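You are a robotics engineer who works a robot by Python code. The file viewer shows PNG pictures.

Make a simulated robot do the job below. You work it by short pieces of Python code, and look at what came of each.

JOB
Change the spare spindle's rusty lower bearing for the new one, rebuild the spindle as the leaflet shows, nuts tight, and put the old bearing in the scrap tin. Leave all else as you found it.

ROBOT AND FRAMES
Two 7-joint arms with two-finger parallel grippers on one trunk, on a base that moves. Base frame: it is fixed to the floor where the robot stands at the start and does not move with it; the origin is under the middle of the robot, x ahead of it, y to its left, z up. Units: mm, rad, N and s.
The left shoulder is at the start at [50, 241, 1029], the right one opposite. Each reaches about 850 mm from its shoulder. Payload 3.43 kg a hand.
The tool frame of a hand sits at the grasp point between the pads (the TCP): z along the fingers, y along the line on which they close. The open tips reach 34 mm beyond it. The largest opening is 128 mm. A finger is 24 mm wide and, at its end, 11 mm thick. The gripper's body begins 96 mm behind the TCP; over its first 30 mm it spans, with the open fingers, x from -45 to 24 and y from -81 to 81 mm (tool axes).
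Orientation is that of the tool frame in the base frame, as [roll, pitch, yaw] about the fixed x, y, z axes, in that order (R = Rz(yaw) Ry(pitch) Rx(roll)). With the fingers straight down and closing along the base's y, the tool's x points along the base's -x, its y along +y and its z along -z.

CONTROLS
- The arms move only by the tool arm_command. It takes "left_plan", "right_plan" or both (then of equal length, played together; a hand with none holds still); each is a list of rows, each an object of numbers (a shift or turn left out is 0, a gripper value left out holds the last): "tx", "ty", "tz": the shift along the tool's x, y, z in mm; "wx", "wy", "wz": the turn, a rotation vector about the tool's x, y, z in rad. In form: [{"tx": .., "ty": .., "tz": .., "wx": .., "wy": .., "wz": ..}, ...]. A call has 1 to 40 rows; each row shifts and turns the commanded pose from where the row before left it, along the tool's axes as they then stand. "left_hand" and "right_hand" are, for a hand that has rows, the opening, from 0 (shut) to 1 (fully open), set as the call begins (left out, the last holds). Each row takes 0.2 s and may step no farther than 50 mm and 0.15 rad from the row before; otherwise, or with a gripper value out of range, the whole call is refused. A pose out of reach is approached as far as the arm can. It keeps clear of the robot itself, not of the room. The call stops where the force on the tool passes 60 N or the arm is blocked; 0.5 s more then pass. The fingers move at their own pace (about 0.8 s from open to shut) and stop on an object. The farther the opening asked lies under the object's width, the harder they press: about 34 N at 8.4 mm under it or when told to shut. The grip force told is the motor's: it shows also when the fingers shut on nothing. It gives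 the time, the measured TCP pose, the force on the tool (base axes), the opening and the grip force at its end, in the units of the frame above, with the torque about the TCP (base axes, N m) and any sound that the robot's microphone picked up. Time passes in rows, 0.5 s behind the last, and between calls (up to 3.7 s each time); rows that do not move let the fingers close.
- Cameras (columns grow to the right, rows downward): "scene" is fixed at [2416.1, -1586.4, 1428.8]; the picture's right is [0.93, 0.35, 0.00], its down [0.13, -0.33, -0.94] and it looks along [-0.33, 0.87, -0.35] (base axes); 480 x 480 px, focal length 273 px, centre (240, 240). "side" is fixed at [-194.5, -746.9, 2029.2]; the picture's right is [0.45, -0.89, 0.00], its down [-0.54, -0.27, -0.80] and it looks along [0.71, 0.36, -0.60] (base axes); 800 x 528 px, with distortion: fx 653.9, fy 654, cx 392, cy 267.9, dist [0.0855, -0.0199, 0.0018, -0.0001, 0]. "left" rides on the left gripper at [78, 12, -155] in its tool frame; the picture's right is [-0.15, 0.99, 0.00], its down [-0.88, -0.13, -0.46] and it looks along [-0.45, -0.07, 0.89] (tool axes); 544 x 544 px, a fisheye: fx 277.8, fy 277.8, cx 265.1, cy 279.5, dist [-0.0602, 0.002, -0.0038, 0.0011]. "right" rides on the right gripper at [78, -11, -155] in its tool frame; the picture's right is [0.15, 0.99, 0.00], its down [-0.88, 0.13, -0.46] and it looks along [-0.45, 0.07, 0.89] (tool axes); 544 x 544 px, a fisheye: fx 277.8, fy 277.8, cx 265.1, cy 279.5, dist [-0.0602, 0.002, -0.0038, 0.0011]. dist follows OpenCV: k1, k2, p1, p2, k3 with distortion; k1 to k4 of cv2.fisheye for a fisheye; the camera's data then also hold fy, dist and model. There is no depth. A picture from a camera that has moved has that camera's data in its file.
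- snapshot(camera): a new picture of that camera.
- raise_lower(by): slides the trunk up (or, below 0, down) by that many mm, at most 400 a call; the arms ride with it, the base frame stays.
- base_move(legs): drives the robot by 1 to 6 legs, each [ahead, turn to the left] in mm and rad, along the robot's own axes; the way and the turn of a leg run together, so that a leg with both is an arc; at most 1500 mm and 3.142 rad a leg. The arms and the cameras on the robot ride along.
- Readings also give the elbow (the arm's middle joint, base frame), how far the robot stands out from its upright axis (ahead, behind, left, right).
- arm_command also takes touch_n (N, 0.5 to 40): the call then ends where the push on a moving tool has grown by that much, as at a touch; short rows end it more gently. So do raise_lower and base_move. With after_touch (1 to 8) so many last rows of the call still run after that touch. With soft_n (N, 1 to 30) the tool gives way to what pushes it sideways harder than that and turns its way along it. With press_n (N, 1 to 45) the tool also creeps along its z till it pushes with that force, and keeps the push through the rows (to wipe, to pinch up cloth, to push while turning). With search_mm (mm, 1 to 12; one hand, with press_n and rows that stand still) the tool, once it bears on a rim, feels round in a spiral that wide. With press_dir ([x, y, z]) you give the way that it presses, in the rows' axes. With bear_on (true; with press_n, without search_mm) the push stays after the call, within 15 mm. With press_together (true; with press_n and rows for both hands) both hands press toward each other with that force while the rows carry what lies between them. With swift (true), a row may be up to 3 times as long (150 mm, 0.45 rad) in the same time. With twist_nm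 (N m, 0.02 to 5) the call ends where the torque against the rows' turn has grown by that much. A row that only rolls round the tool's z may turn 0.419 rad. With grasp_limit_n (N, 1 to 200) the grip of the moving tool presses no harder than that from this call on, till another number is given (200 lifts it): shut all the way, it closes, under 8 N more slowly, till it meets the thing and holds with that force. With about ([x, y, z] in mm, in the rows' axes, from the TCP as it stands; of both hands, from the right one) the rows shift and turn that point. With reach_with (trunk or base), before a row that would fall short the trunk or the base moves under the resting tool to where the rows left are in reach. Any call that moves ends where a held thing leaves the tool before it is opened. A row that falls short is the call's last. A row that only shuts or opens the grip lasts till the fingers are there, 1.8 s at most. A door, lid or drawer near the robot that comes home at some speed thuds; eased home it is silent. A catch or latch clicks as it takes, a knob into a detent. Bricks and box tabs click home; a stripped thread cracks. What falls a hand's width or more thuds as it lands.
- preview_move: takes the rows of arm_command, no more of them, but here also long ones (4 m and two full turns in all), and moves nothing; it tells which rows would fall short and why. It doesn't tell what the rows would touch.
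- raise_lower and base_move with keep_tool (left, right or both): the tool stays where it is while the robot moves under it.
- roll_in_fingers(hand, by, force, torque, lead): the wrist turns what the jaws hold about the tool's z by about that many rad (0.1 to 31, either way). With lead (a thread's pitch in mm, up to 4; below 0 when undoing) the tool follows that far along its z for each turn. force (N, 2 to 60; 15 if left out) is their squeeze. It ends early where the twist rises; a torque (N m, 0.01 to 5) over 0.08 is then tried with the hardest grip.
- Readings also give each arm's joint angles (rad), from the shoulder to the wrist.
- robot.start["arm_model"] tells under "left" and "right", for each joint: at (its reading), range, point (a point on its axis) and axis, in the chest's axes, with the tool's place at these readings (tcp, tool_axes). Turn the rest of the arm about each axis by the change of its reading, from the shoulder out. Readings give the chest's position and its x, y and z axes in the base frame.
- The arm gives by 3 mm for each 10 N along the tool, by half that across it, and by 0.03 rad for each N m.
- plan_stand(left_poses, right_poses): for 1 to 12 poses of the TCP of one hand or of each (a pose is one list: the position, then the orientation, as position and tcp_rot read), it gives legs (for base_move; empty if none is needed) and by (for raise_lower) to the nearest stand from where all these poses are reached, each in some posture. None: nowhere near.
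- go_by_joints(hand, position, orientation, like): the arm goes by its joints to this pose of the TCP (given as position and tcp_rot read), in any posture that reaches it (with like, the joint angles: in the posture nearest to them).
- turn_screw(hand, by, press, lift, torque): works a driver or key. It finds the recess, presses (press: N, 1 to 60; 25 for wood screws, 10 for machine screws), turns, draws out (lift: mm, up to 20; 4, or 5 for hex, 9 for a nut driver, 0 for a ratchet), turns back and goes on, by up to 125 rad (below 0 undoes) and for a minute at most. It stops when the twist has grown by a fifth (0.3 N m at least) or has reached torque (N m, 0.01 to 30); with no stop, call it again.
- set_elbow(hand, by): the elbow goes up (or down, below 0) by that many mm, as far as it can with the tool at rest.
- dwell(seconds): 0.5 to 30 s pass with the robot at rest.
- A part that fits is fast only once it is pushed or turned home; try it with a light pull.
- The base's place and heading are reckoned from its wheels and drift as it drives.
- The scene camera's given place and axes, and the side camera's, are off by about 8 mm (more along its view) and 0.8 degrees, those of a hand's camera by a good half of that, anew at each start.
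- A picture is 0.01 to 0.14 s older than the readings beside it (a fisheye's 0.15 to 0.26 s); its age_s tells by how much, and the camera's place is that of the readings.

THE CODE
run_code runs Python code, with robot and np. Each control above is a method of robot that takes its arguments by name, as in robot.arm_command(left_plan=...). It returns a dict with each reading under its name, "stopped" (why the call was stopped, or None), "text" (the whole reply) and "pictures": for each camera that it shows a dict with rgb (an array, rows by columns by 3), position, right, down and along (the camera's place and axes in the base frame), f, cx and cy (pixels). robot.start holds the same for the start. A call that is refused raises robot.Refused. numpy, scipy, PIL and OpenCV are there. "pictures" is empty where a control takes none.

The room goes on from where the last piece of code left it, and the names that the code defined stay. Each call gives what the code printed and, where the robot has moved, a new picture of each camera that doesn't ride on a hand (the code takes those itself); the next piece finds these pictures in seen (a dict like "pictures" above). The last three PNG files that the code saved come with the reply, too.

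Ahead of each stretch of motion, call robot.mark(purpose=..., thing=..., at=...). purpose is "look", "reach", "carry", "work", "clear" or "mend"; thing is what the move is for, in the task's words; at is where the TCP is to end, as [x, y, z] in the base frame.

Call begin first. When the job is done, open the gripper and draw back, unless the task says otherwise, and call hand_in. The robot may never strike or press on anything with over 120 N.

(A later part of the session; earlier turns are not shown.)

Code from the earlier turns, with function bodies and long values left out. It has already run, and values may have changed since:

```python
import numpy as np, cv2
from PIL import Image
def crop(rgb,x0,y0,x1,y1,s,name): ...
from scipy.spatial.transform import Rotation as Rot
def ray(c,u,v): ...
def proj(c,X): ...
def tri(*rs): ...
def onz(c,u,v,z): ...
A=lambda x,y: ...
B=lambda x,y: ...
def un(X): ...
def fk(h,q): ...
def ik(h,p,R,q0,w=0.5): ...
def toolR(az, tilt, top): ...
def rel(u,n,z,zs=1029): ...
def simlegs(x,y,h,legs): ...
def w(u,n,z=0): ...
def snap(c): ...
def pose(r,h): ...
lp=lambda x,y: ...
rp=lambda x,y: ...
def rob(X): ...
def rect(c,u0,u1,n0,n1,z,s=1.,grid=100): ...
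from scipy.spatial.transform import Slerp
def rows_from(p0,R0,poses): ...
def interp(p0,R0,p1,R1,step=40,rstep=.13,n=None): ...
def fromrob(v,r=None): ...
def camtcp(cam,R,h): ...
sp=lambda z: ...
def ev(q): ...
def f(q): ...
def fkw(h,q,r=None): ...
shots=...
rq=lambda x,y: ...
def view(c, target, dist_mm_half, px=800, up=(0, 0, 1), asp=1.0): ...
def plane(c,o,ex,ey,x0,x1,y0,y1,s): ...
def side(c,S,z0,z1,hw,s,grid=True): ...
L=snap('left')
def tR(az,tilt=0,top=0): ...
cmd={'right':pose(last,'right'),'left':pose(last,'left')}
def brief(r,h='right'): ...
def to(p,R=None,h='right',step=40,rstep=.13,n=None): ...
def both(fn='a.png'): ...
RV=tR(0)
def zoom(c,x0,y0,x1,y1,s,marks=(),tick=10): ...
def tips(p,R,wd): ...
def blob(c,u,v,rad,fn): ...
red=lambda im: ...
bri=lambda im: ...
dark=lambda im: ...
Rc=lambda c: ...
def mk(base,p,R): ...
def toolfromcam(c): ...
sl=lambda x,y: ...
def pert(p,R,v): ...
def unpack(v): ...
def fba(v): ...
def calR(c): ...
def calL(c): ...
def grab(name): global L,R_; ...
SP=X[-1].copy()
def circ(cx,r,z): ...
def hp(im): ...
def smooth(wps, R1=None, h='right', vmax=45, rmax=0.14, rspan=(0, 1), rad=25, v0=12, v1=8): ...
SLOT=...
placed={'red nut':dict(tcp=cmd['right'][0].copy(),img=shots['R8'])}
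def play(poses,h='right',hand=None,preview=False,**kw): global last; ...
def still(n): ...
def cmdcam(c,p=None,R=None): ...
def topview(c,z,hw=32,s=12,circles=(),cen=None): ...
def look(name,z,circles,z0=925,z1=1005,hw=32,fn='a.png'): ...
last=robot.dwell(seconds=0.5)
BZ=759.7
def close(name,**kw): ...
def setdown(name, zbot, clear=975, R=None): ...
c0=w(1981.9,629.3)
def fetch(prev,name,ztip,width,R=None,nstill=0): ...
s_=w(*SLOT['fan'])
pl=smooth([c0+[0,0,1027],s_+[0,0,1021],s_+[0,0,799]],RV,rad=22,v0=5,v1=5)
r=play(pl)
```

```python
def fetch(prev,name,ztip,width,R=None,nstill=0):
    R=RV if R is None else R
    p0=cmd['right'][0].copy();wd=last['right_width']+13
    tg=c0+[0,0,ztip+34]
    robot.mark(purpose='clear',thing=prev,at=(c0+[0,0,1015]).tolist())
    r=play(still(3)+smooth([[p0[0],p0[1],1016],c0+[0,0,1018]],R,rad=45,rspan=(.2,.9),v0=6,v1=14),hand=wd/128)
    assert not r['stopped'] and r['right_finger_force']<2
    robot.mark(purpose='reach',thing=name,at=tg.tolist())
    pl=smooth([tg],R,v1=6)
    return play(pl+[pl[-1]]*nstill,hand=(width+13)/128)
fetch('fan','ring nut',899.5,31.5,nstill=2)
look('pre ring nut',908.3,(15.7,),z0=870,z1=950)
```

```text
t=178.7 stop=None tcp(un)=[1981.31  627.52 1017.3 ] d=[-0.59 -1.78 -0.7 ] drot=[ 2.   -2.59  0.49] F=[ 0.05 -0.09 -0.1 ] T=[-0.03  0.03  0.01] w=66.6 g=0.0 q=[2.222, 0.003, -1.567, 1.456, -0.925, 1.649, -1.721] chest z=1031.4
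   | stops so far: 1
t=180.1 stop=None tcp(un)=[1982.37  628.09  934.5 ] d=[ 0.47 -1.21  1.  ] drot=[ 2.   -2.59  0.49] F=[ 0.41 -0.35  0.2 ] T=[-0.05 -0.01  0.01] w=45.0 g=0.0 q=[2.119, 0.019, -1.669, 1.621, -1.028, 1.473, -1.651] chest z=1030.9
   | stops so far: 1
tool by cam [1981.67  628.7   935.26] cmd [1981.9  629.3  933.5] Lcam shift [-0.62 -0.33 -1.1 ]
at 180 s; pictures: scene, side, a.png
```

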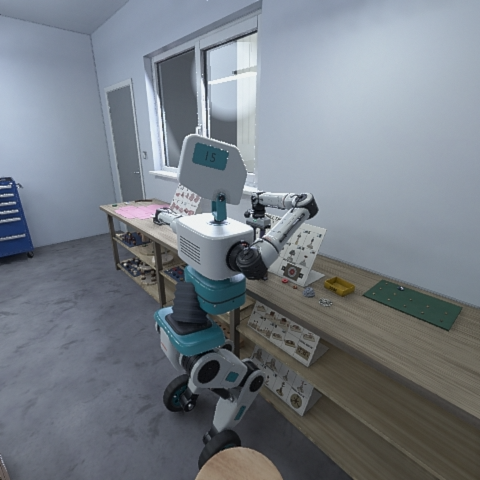

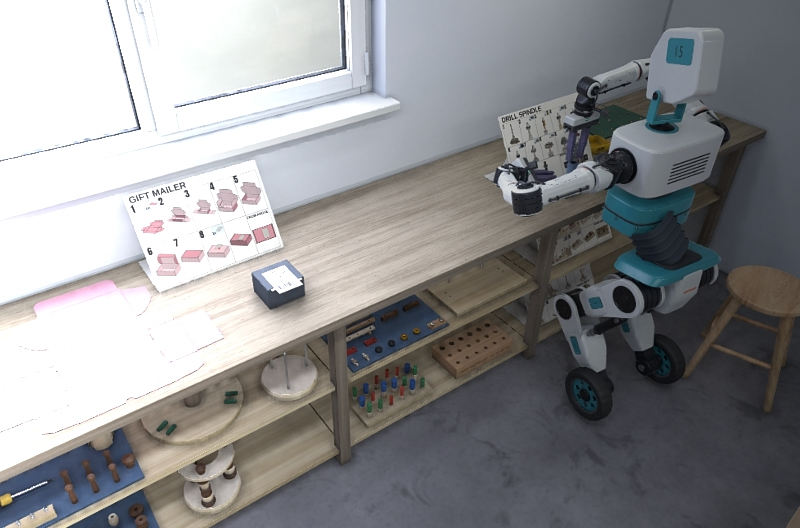

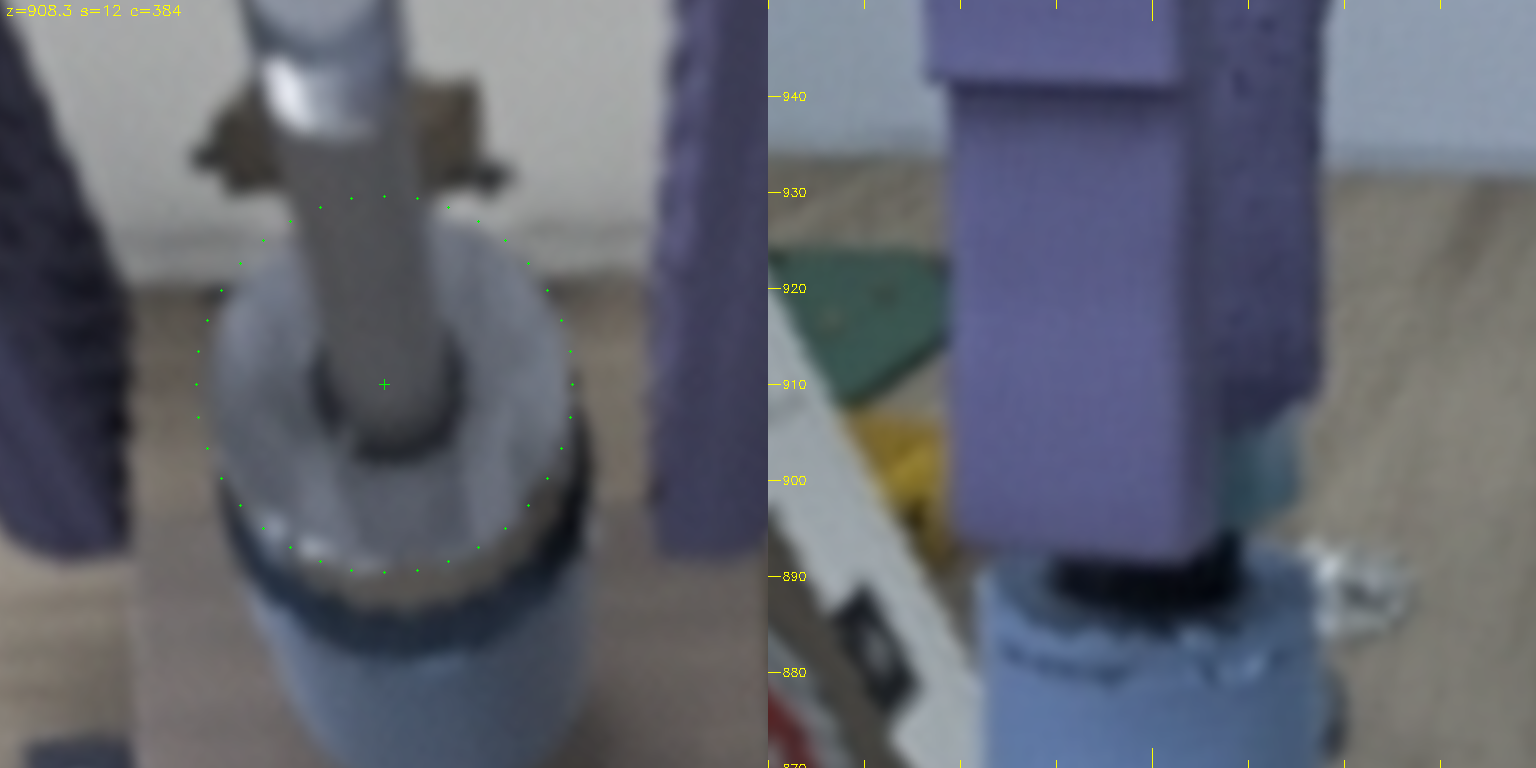

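```python
robot.mark(purpose='work',thing='ring nut',at=(c0+[0,0,945]).tolist())
pre=pose(last,'right')
last=robot.roll_in_fingers(hand='right',by=-31,force=15,torque=1.0,lead=-1.5);brief(last)
grab('ring off')
Image.fromarray(side(L,SP,870,970,50,9)).save('a.png');both('b.png')
```

```text
t=251.4 stop=None tcp(un)=[1981.9   628.97  940.3 ] d=[ 0.   -0.33  6.8 ] drot=[   6.66    3.13 1048.48] F=[-0.45  0.21  0.6 ] T=[ 0.03 -0.01 -0.01] w=49.0 g=0.1 q=[1.765, -0.005, -1.292, 1.623, -1.36, 1.827, -2.567] chest z=1030.2
   | stops so far: 1
   | fingers rolled: -16.755
   | strokes: 6
tool by cam [1982.95  628.6   939.5 ] cmd [1981.9  629.3  933.5] Lcam shift [-0.62 -0.33 -1.1 ]
at 251 s; pictures: scene, side, a.png, b.png
```

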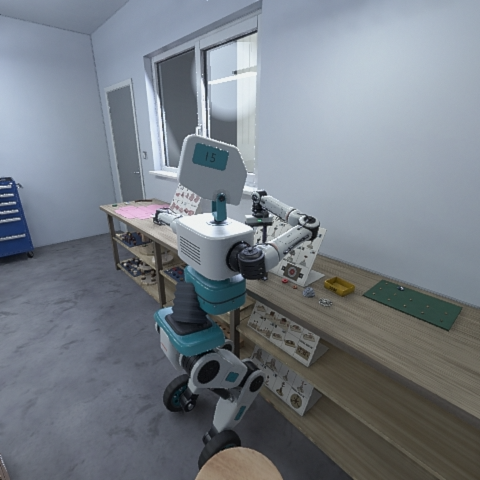

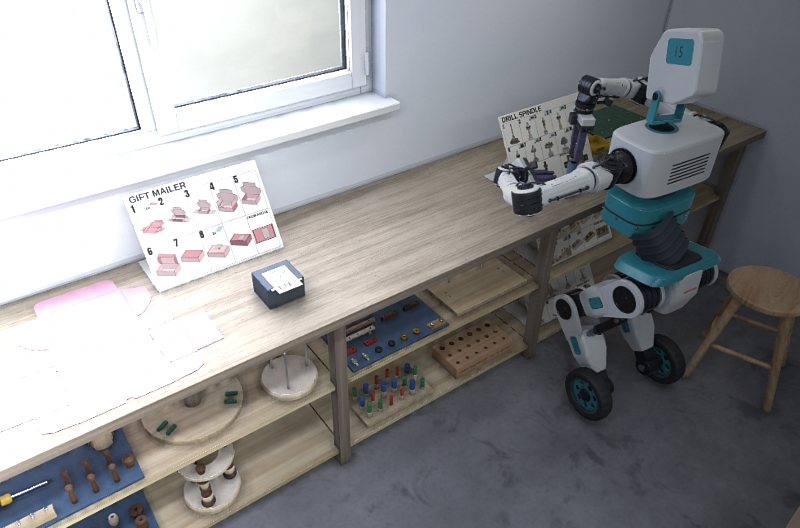

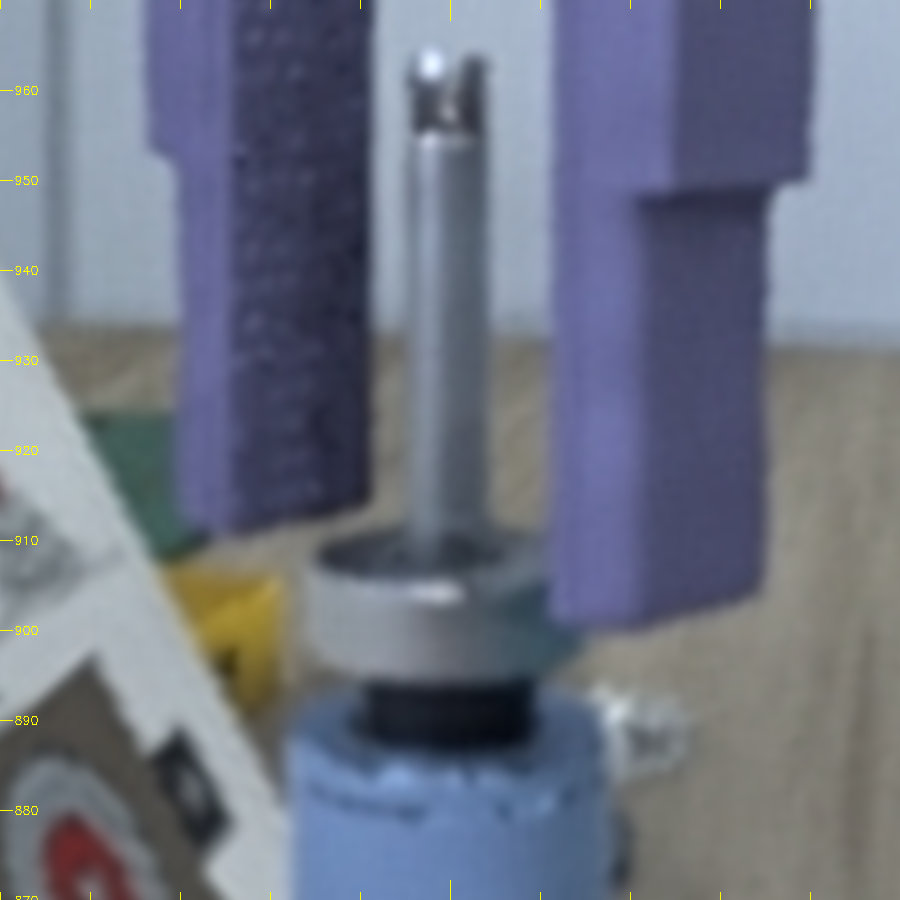

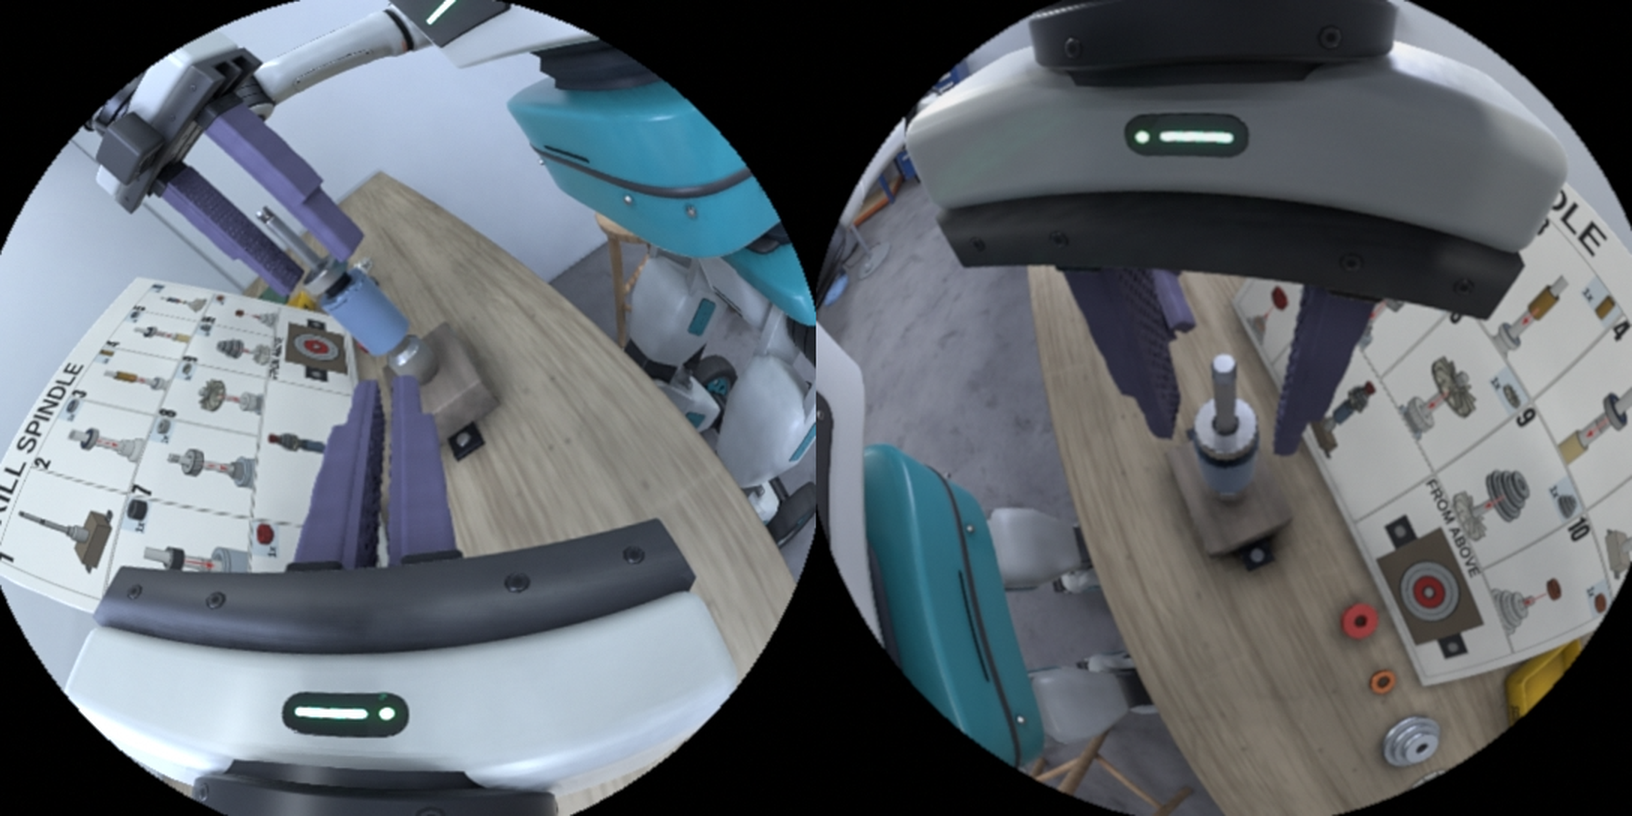

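```python
pc,Rcm=toolfromcam(shots['Rring off']);pr,Rr=pose(last,'right')
print(un(Rot.from_matrix(Rcm@Rr.T).as_rotvec())*1000)
cmd['right']=((pc+pr)/2+w(0,.5),Slerp([0,1],Rot.from_matrix([Rcm,Rr]))(.5).as_matrix())
robot.mark(purpose='mend',thing='ring nut',at=(c0+[0,0,933]).tolist())
def roll(a,step=.4,dz=0):
    p,R=cmd['right'];n=int(np.ceil(abs(a)/step))
    return [(p+np.array([0,0,dz*i/n]),R@Rot.from_euler('z',a*i/n).as_matrix()) for i in range(1,n+1)]
pl=to(c0+w(.3,-.2,933),tR(-30),rstep=.148)
play(pl+[pl[-1]]*2,hand=45/128)
look('pre ring2',908.3,(15.7,),z0=870,z1=950)
```

```text
[-0.91 -0.17 -0.82]
t=254.1 stop=None tcp(un)=[1982.79  629.44  934.7 ] d=[0.59 0.34 1.7 ] drot=[ 2.89 -0.99 -1.91] F=[-0.26  1.34 -0.3 ] T=[0.01 0.02 0.01] w=44.7 g=0.0 q=[1.993, 0.028, -1.539, 1.623, -1.15, 1.59, -1.066] chest z=1028.6
   | stops so far: 1
tool by cam [1983.46  629.14  932.93] cmd [1982.2  629.1  933. ] Lcam shift [-0.62 -0.33 -1.2 ]
at 254 s; pictures: scene, side, a.png
```

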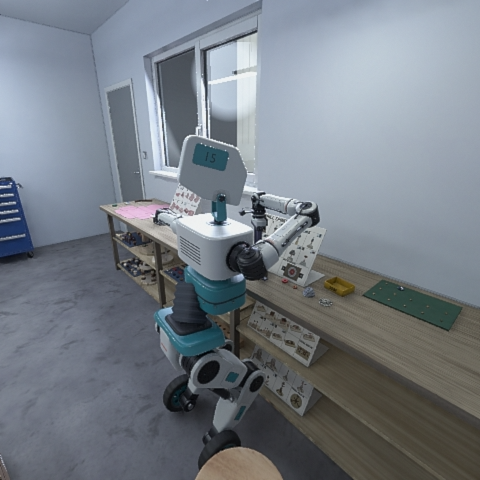

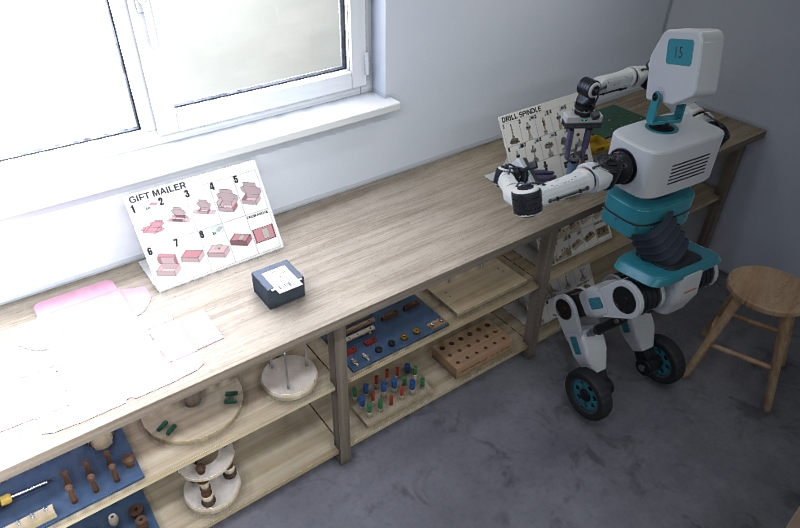

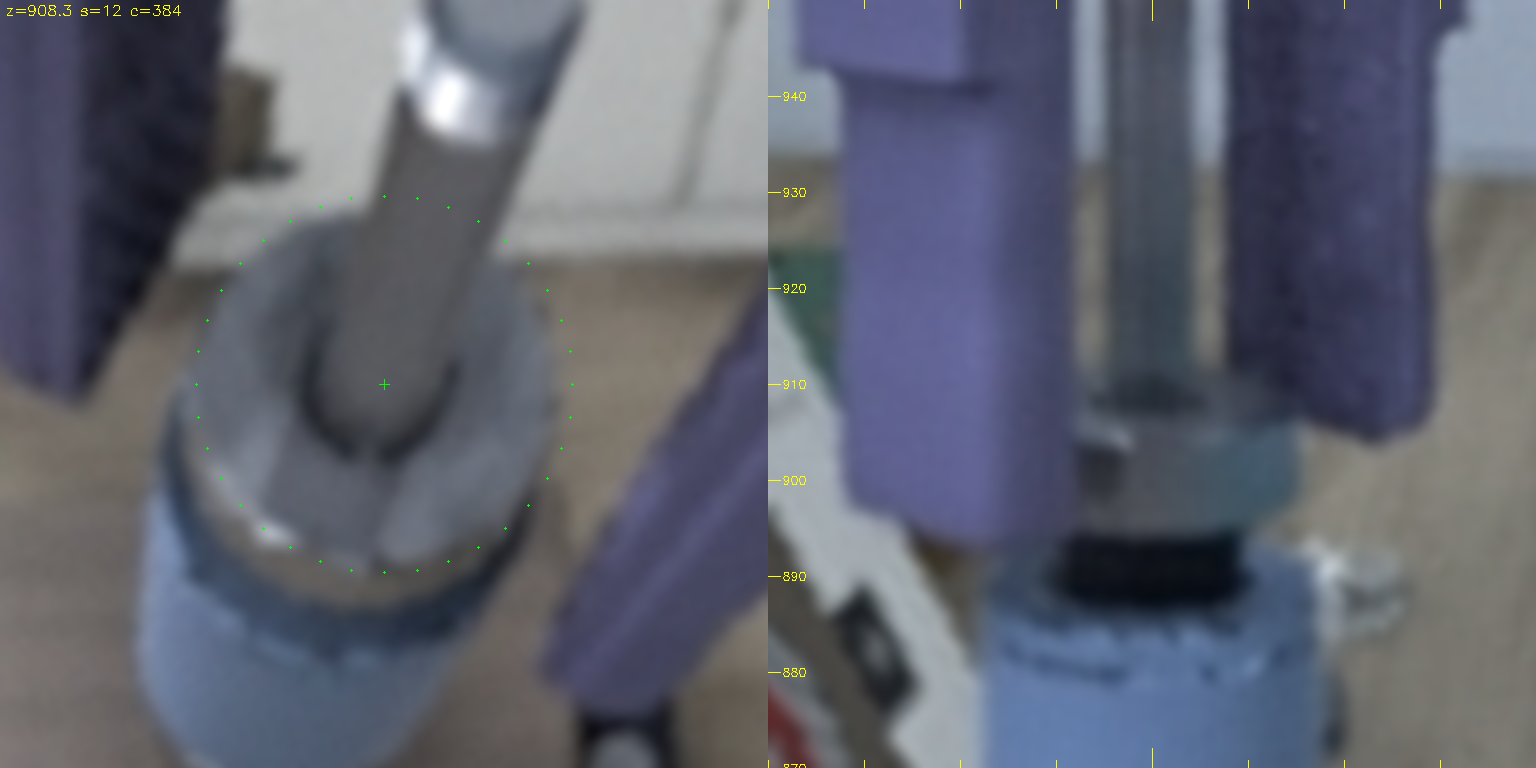

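```python
c0=w(1981.4,628.8)
play([(c0+[0,0,932.5],tR(-30))]*3,hand=0,grasp_limit_n=200)
robot.mark(purpose='work',thing='ring nut',at=(c0+[0,0,933]).tolist())
for k in range(3):
    r=play(roll(-0.12,.04),twist_nm=1.2)
    if r['stopped']:break
look('ring3',908.3,(15.7,),z0=870,z1=950)
```

```text
t=255.3 stop=None tcp(un)=[1980.98  628.14  933.7 ] d=[-0.42 -0.66  1.2 ] drot=[ 3.9   0.74 -1.91] F=[-2.06  1.74 -0.3 ] T=[ 0.03  0.04 -0.04] w=30.6 g=34.4 q=[1.993, 0.024, -1.539, 1.625, -1.152, 1.587, -1.063] chest z=1028.6
   | stops so far: 1
t=256.2 stop=None tcp(un)=[1981.33  628.55  933.7 ] d=[-0.07 -0.25  1.2 ] drot=[ 1.95  1.98 -8.91] F=[0.09 0.05 0.1 ] T=[-0.02  0.01 -0.32] w=30.5 g=34.0 q=[1.979, 0.024, -1.527, 1.625, -1.164, 1.6, -1.171] chest z=1028.6
   | stops so far: 1
t=257.0 stop=None tcp(un)=[1981.56  628.33  933.1 ] d=[ 0.16 -0.47  0.6 ] drot=[  2.37   0.96 -10.91] F=[-0.57 -0.42  0.5 ] T=[ 0.05 -0.01 -0.21] w=30.4 g=33.8 q=[1.965, 0.024, -1.511, 1.625, -1.178, 1.613, -1.286] chest z=1028.6
   | stops so far: 1
t=257.8 stop=None tcp(un)=[1981.61  628.25  933.2 ] d=[ 0.21 -0.55  0.7 ] drot=[ 4.37  1.89 -5.91] F=[0.43 0.68 0.3 ] T=[-0.03  0.02 -0.12] w=30.4 g=33.5 q=[1.951, 0.024, -1.499, 1.625, -1.19, 1.627, -1.403] chest z=1028.6
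   | stops so far: 1
tool by cam [1982.37  628.7   931.77] cmd [1981.4  628.8  932.5] Lcam shift [-0.62 -0.33 -1.2 ]
at 258 s; pictures: scene, side, a.png
```

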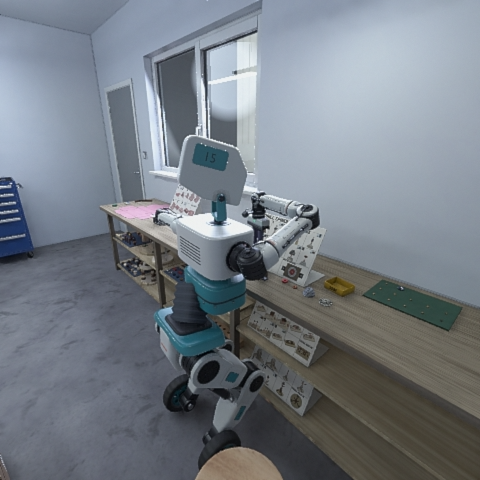

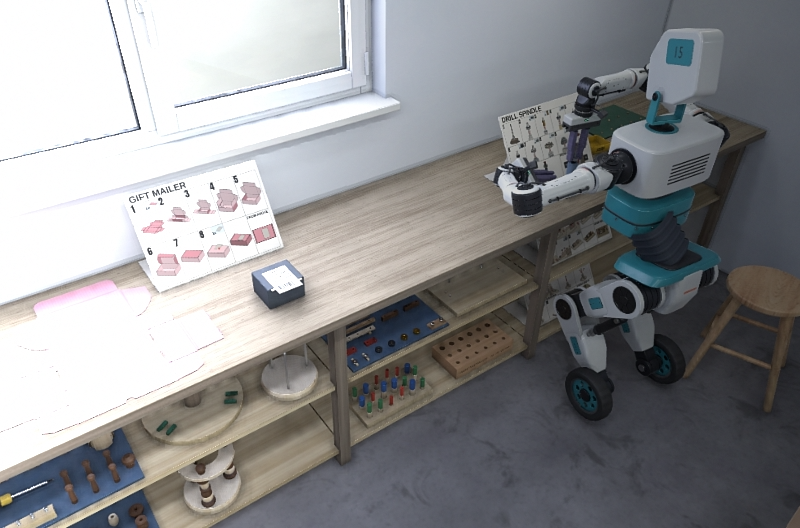

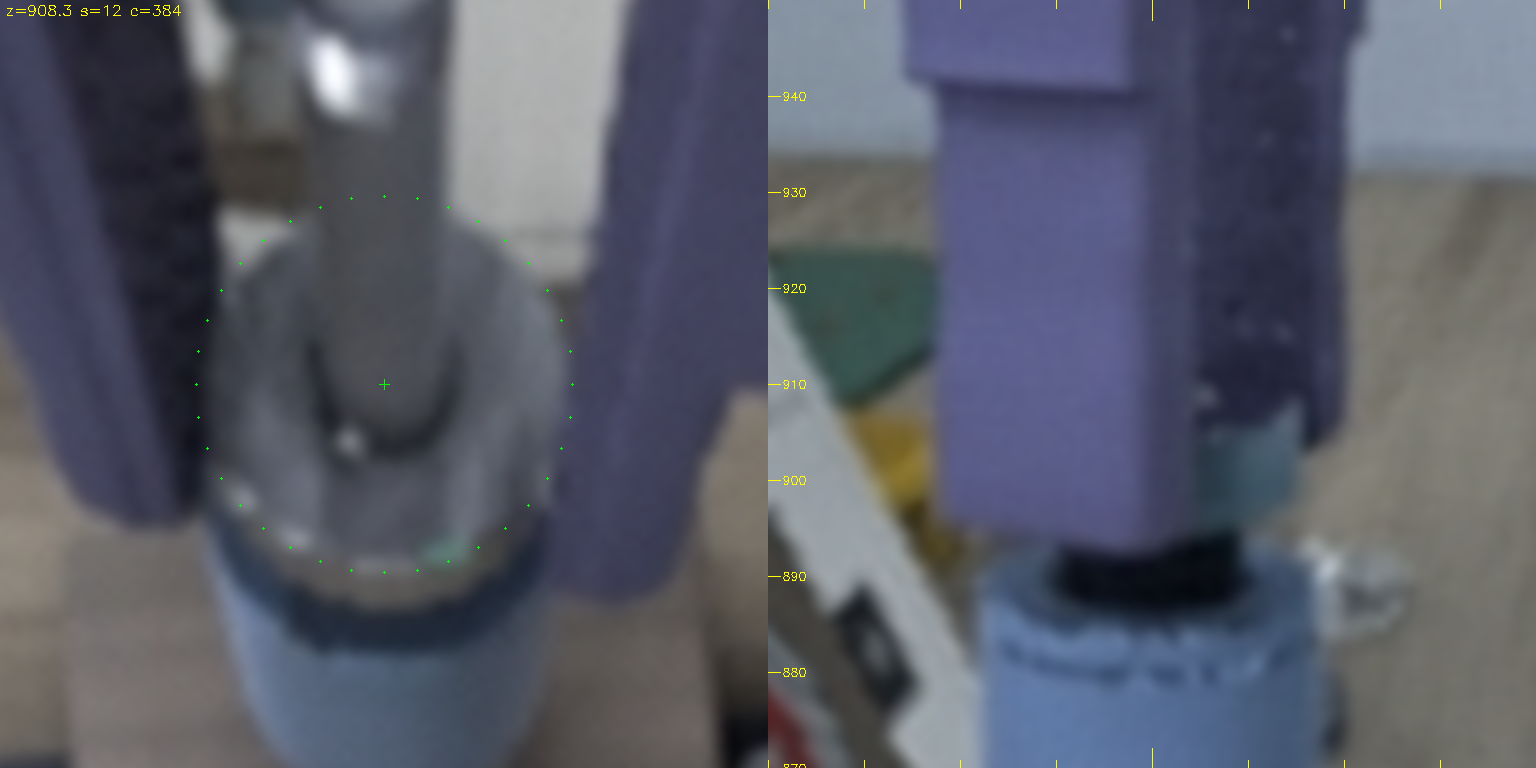

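```python
last=robot.roll_in_fingers(hand='right',by=-31,force=25,torque=1.0,lead=-1.5);brief(last)
grab('ring off')
Image.fromarray(side(L,SP,870,970,50,9)).save('a.png')
```

```text
t=328.9 stop=None tcp(un)=[1981.43  628.38  936.9 ] d=[ 0.03 -0.42  4.4 ] drot=[   8.81   -3.55 1225.06] F=[ 0.17  0.32 -0.2 ] T=[-0.03  0.01 -0.01] w=47.9 g=0.1 q=[1.733, -0.014, -1.283, 1.63, -1.395, 1.841, -2.569] chest z=1035.2
   | stops so far: 1
   | fingers rolled: -16.93
   | strokes: 6
tool by cam [1982.14  629.23  937.21] cmd [1981.4  628.8  932.5] Lcam shift [-0.62 -0.33 -1.2 ]
at 329 s; pictures: scene, side, a.png
```

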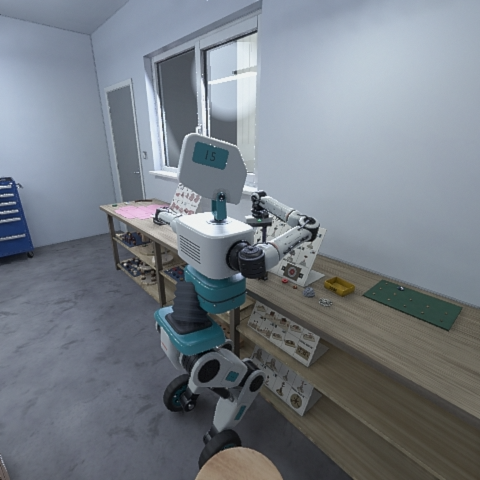

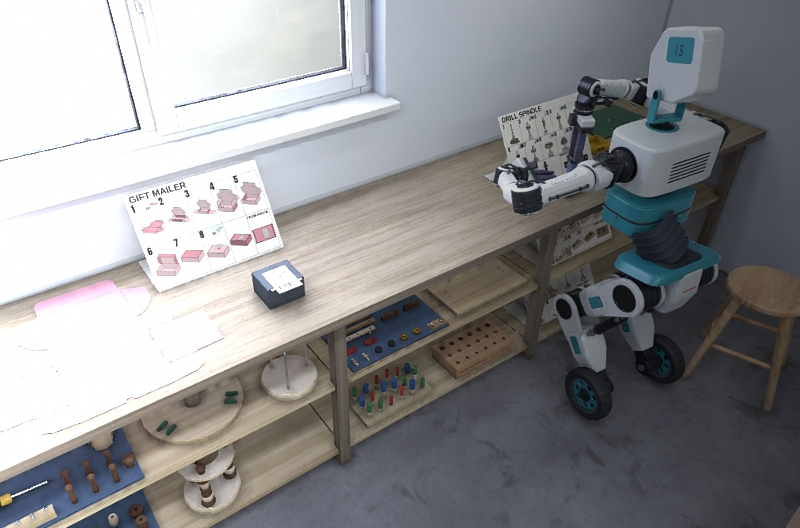

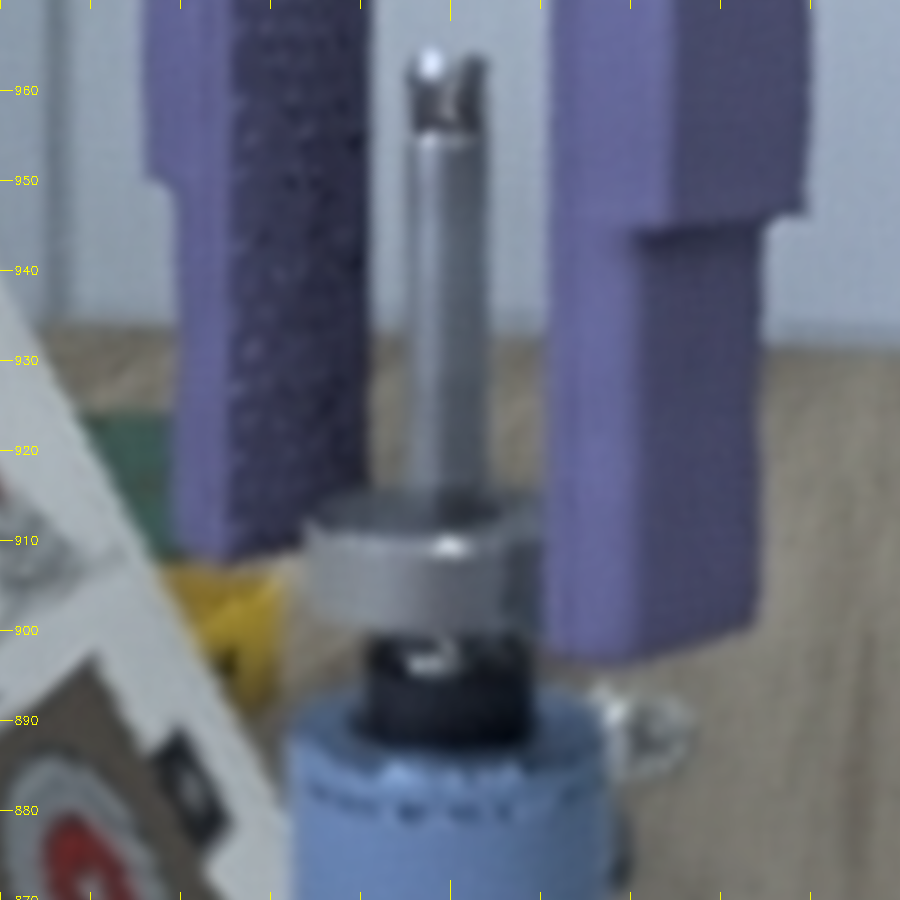

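```python
last=robot.roll_in_fingers(hand='right',by=-17,force=20,lead=-1.8);brief(last)
grab('ring off')
Image.fromarray(side(L,SP,870,970,50,9)).save('a.png')
```

```text
t=358.8 stop=it has come off its thread and is still held tcp(un)=[1980.87  629.21  943.8 ] d=[-0.53  0.41 11.3 ] drot=[   0.25   -2.95 1234.09] F=[ 0.23 -0.22 -0.2 ] T=[0.02 0.02 0.04] w=30.8 g=18.9 q=[1.826, 0.005, -1.356, 1.616, -1.304, 1.766, -2.604] chest z=1033.2
   | stops so far: 1
   | fingers rolled: -6.283
   | strokes: 3
   | stopped: it has come off its thread and is still held
tool by cam [1981.67  629.21  943.93] cmd [1981.4  628.8  932.5] Lcam shift [-0.62 -0.33 -1.2 ]
at 359 s; pictures: scene, side, a.png
```

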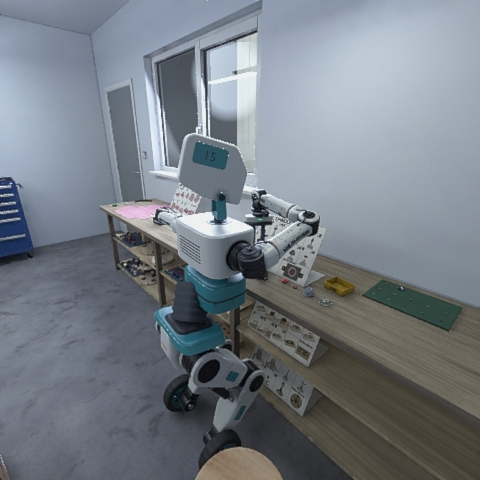

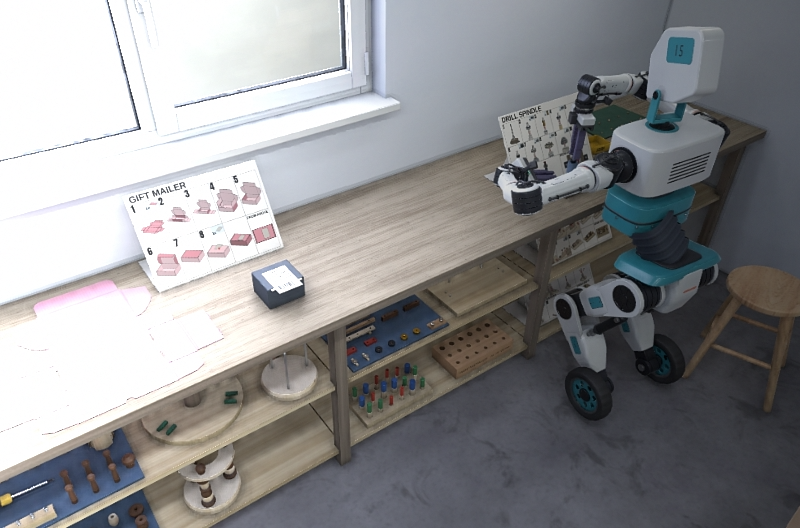

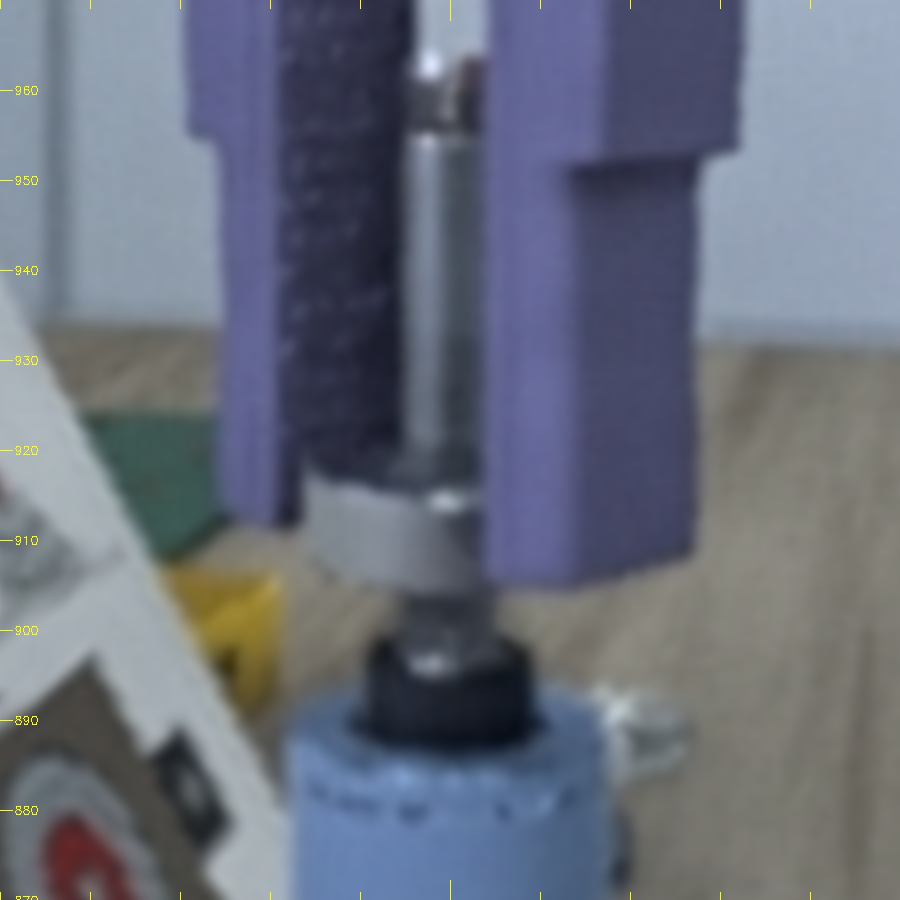

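```python
pc,Rcm=toolfromcam(shots['Rring off']);pr,Rr=pose(last,'right')
cmd['right']=((pc+pr)/2,Slerp([0,1],Rot.from_matrix([Rcm,Rr]))(.5).as_matrix())
def setdown(name,zbot,clear=975,R=None,gap=3.5):
    R=RV if R is None else R
    p0=cmd['right'][0].copy();off=p0[2]-zbot;s_=w(*SLOT[name]);zt=BZ+off
    robot.mark(purpose='carry',thing=name,at=(s_+[0,0,zt]).tolist())
    top=clear+off
    pl=smooth([[p0[0],p0[1],top+18],s_+[0,0,top+12],s_+[0,0,zt+gap]],R,rad=22,v0=5,v1=5,vmax=45,rspan=(.25,.85))
    r=play(pl)
    if r['stopped']: return False
    r=play([(s_+[0,0,zt+gap-i],R) for i in range(1,int(gap)+6)],touch_n=2.5)
    grab('put '+name)
    placed[name]=dict(tcp=cmd['right'][0].copy(),img=shots['Rput '+name],grip=p0,zbot=zbot,width=last['right_width'])
    print('touch at',round(cmd['right'][0][2]-zt,1),'from the expected height');return bool(r['stopped'])
setdown('ring nut',908.0,gap=4.5)
Image.fromarray(np.hstack([topview(shots['Rput ring nut'],BZ+10,32,12,(15.5,6)),side(L,SP,870,966,40,8)])).save('b.png')
```

```text
t=362.2 stop=None tcp(un)=[2128.01  598.72  799.8 ] d=[ 0.01  0.72 -0.26] drot=[1.   0.59 4.49] F=[ 0.   0.  -0.9] T=[-0.03 -0.01  0.02] w=30.4 g=32.9 q=[1.758, 0.506, -1.747, 2.19, -1.487, 1.407, -1.539] chest z=1034.8
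   | stops so far: 1
t=363.8 stop=stopped in row 6 (right hand): the force on the tool changed by as much as was asked; the commanded pose now lies on the row's line, as far along as the tool got tcp(un)=[2128.84  597.58  795.7 ] d=[ 0.84 -0.42  4.64] drot=[-1.    0.59  4.49] F=[-0.26 -0.36  0.1 ] T=[-0.02 -0.02  0.  ] w=30.4 g=33.0 q=[1.749, 0.506, -1.752, 2.192, -1.499, 1.401, -1.538] chest z=1034.8
   | stops so far: 1
   | stopped in row 6 (right hand): the force on the tool changed by as much as was asked; the commanded pose now lies on the row's line, as far along as the tool got
   cmd now [2128.    598.    795.71]
tool by cam [2129.47  598.25  795.72] cmd [2128.    598.    795.71] Lcam shift [-0.62 -0.33 -1.2 ]
touch at 0.1 from the expected height
at 364 s; pictures: scene, side, b.png
```

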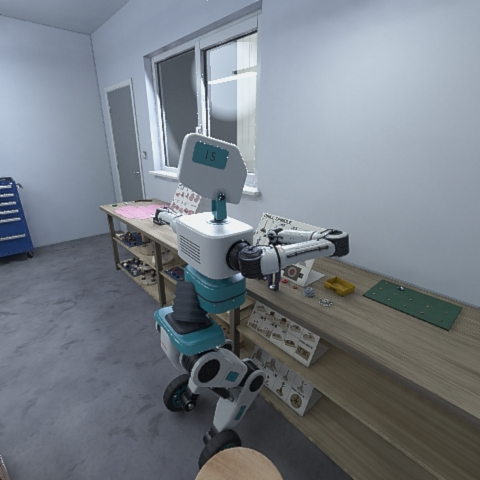

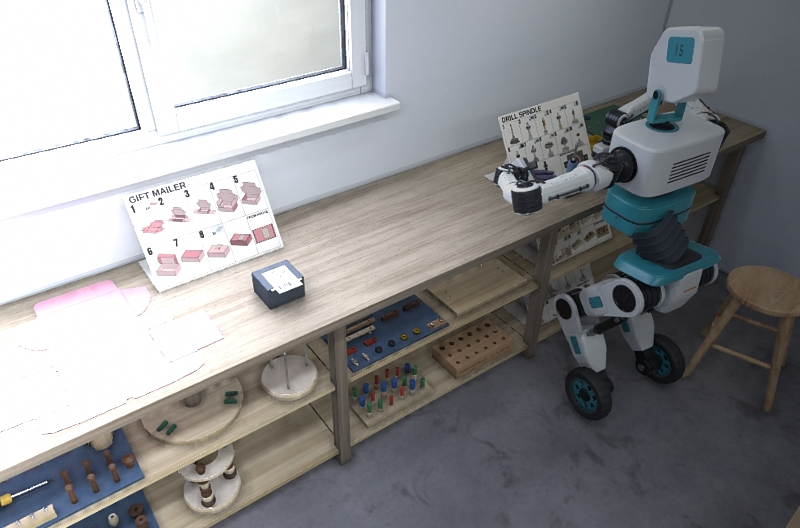

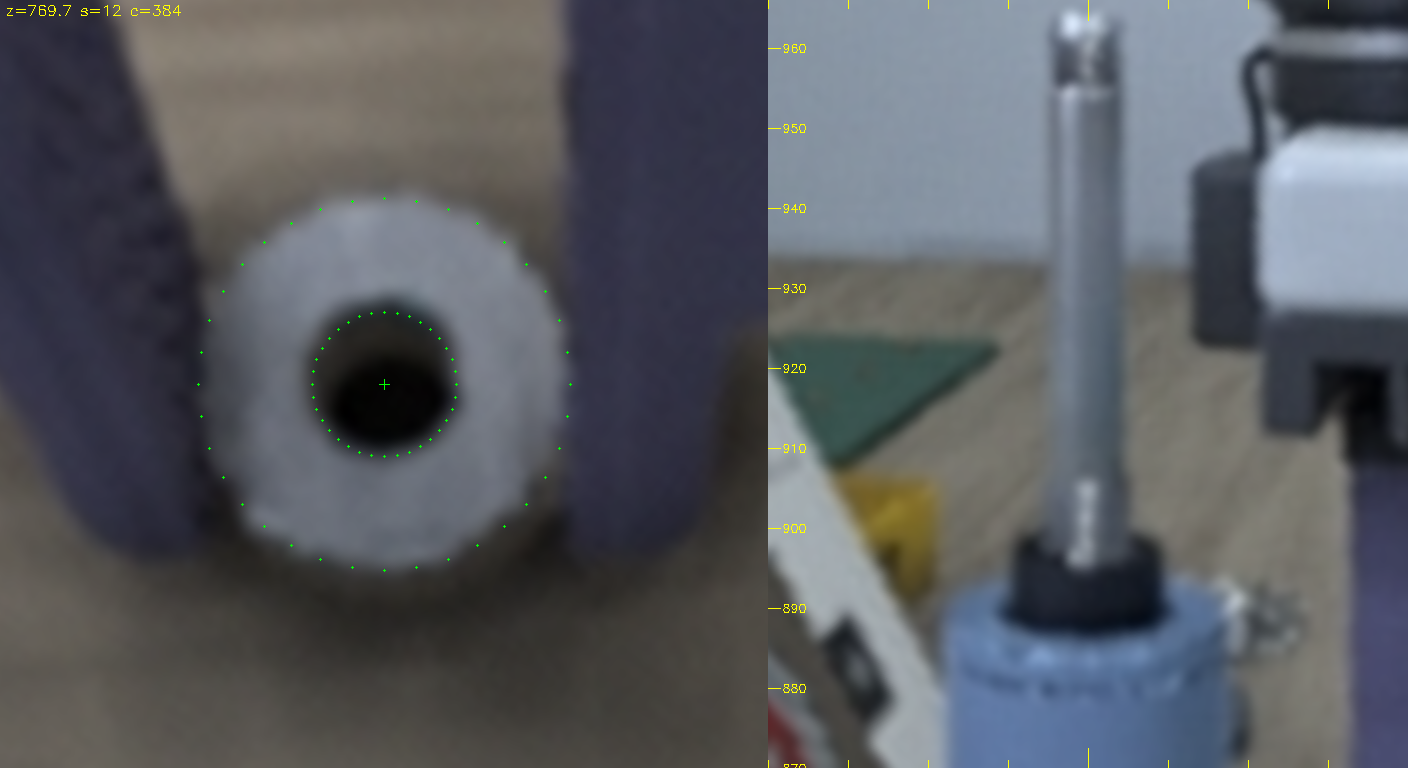

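```python
c0=w(1981.4,629.3)
fetch('ring nut','black collar',891.0,19.5)
close('black collar')
look('grip black collar',898,(9.7,6),z0=860,z1=940)
```

```text
t=367.5 stop=None tcp(un)=[1981.97  629.91 1018.1 ] d=[0.57 0.61 0.1 ] drot=[ 1.   -1.59  3.49] F=[ 0.82 -0.7   0.2 ] T=[-0.01  0.03  0.  ] w=43.5 g=0.1 q=[2.112, 0.003, -1.452, 1.466, -1.038, 1.73, -1.663] chest z=1034.4
   | stops so far: 1
t=368.8 stop=None tcp(un)=[1983.41  629.54  925.8 ] d=[2.01 0.24 0.8 ] drot=[-1.   -2.59  0.49] F=[-0.35 -0.19 -0.5 ] T=[-0.01  0.03  0.  ] w=32.4 g=0.0 q=[1.979, 0.03, -1.552, 1.634, -1.162, 1.576, -1.592] chest z=1028.7
   | stops so far: 1
t=369.9 stop=None tcp(un)=[1982.14  628.53  926.2 ] d=[ 0.74 -0.77  1.2 ] drot=[-1.   -2.59  0.49] F=[-0.15  0.71  0.1 ] T=[0. 0. 0.] w=18.9 g=33.8 q=[1.979, 0.028, -1.55, 1.635, -1.162, 1.576, -1.588] chest z=1028.7
   | stops so far: 1
tool by cam [1982.82  628.17  926.09] cmd [1981.4  629.3  925. ] Lcam shift [-0.53 -0.28 -1.2 ]
at 370 s; pictures: scene, side, a.png
```

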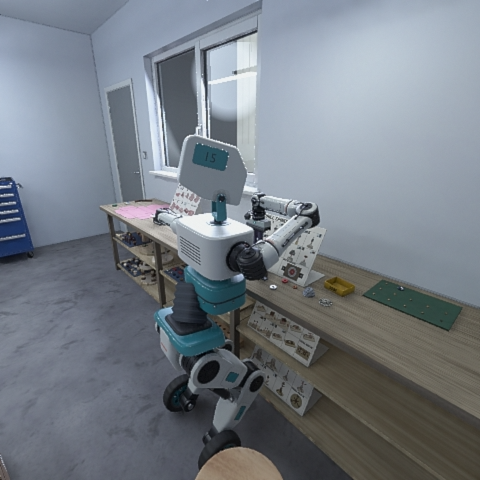

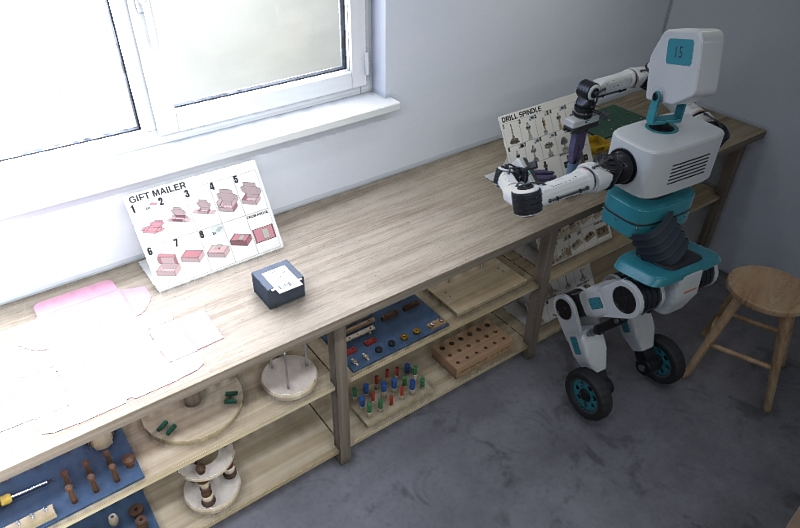

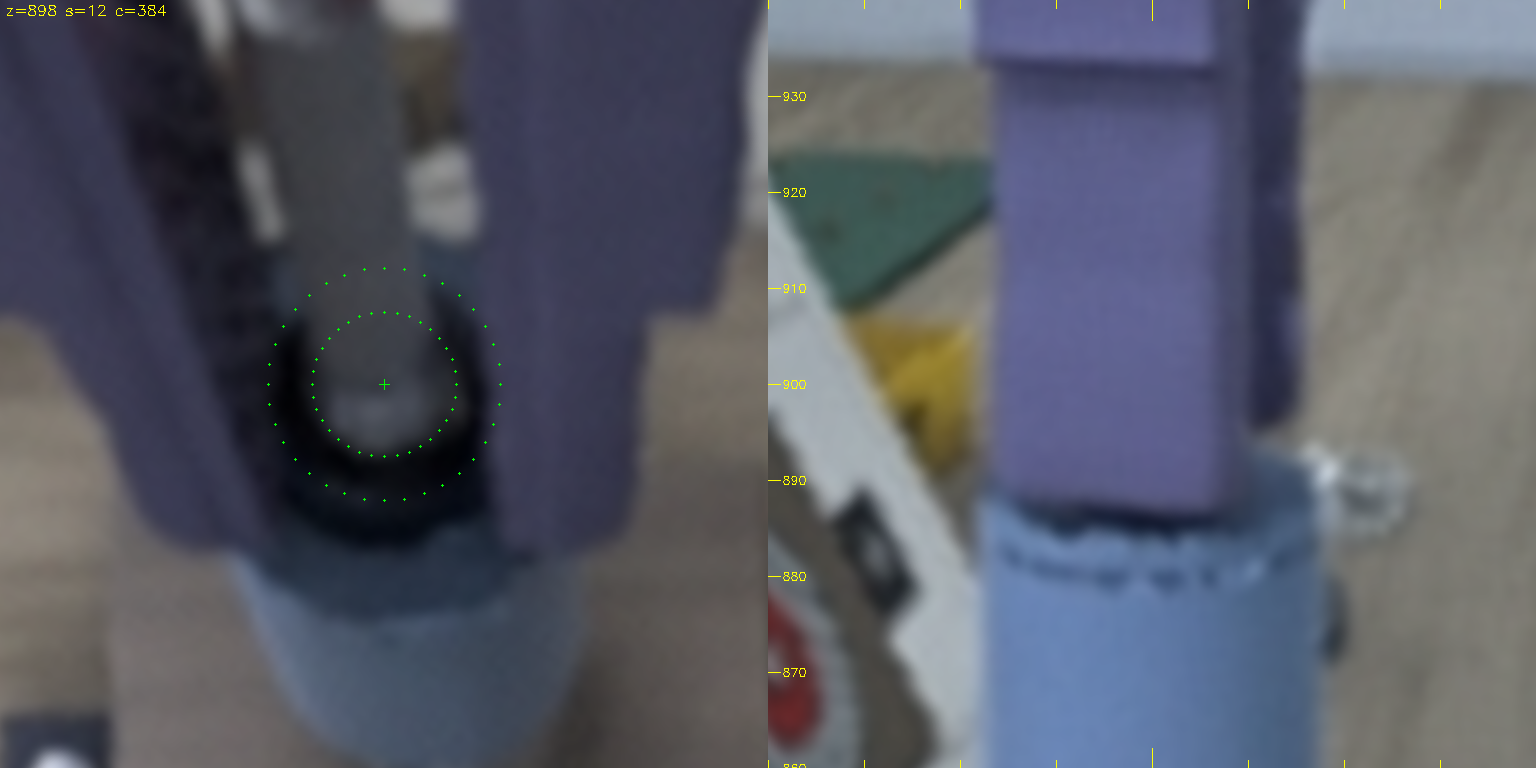

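```python
setdown('black collar',885.5,gap=5,clear=975)
Image.fromarray(np.hstack([topview(shots['Rput black collar'],cmd['right'][0][2]-925+898,32,12,(9.5,6)),side(L,SP,810,906,40,8)])).save('b.png')
```

```text
t=373.3 stop=None tcp(un)=[2191.38  597.76  804.2 ] d=[-0.62 -0.24  0.  ] drot=[ 0.   -0.59  3.49] F=[0.8 0.2 0.2] T=[-0.01  0.03 -0.03] w=18.9 g=34.1 q=[1.747, 0.75, -1.709, 2.288, -1.485, 1.473, -1.677] chest z=1028.3
   | stops so far: 1
t=374.9 stop=stopped in row 5 (right hand): the force on the tool changed by as much as was asked; the commanded pose now lies on the row's line, as far along as the tool got tcp(un)=[2191.92  597.59  801.5 ] d=[-0.08 -0.41  7.3 ] drot=[ 0.   -1.59  3.49] F=[ 0.54 -0.17  0.1 ] T=[ 0.   -0.02  0.  ] w=18.9 g=34.1 q=[1.74, 0.749, -1.714, 2.285, -1.496, 1.47, -1.679] chest z=1028.3
   | stops so far: 1
   | stopped in row 5 (right hand): the force on the tool changed by as much as was asked; the commanded pose now lies on the row's line, as far along as the tool got
   cmd now [2192.   598.   800.5]
tool by cam [2191.74  598.77  799.5 ] cmd [2192.   598.   800.5] Lcam shift [-0.62 -0.33 -1.2 ]
touch at 1.3 from the expected height
at 375 s; pictures: scene, side, b.png
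```

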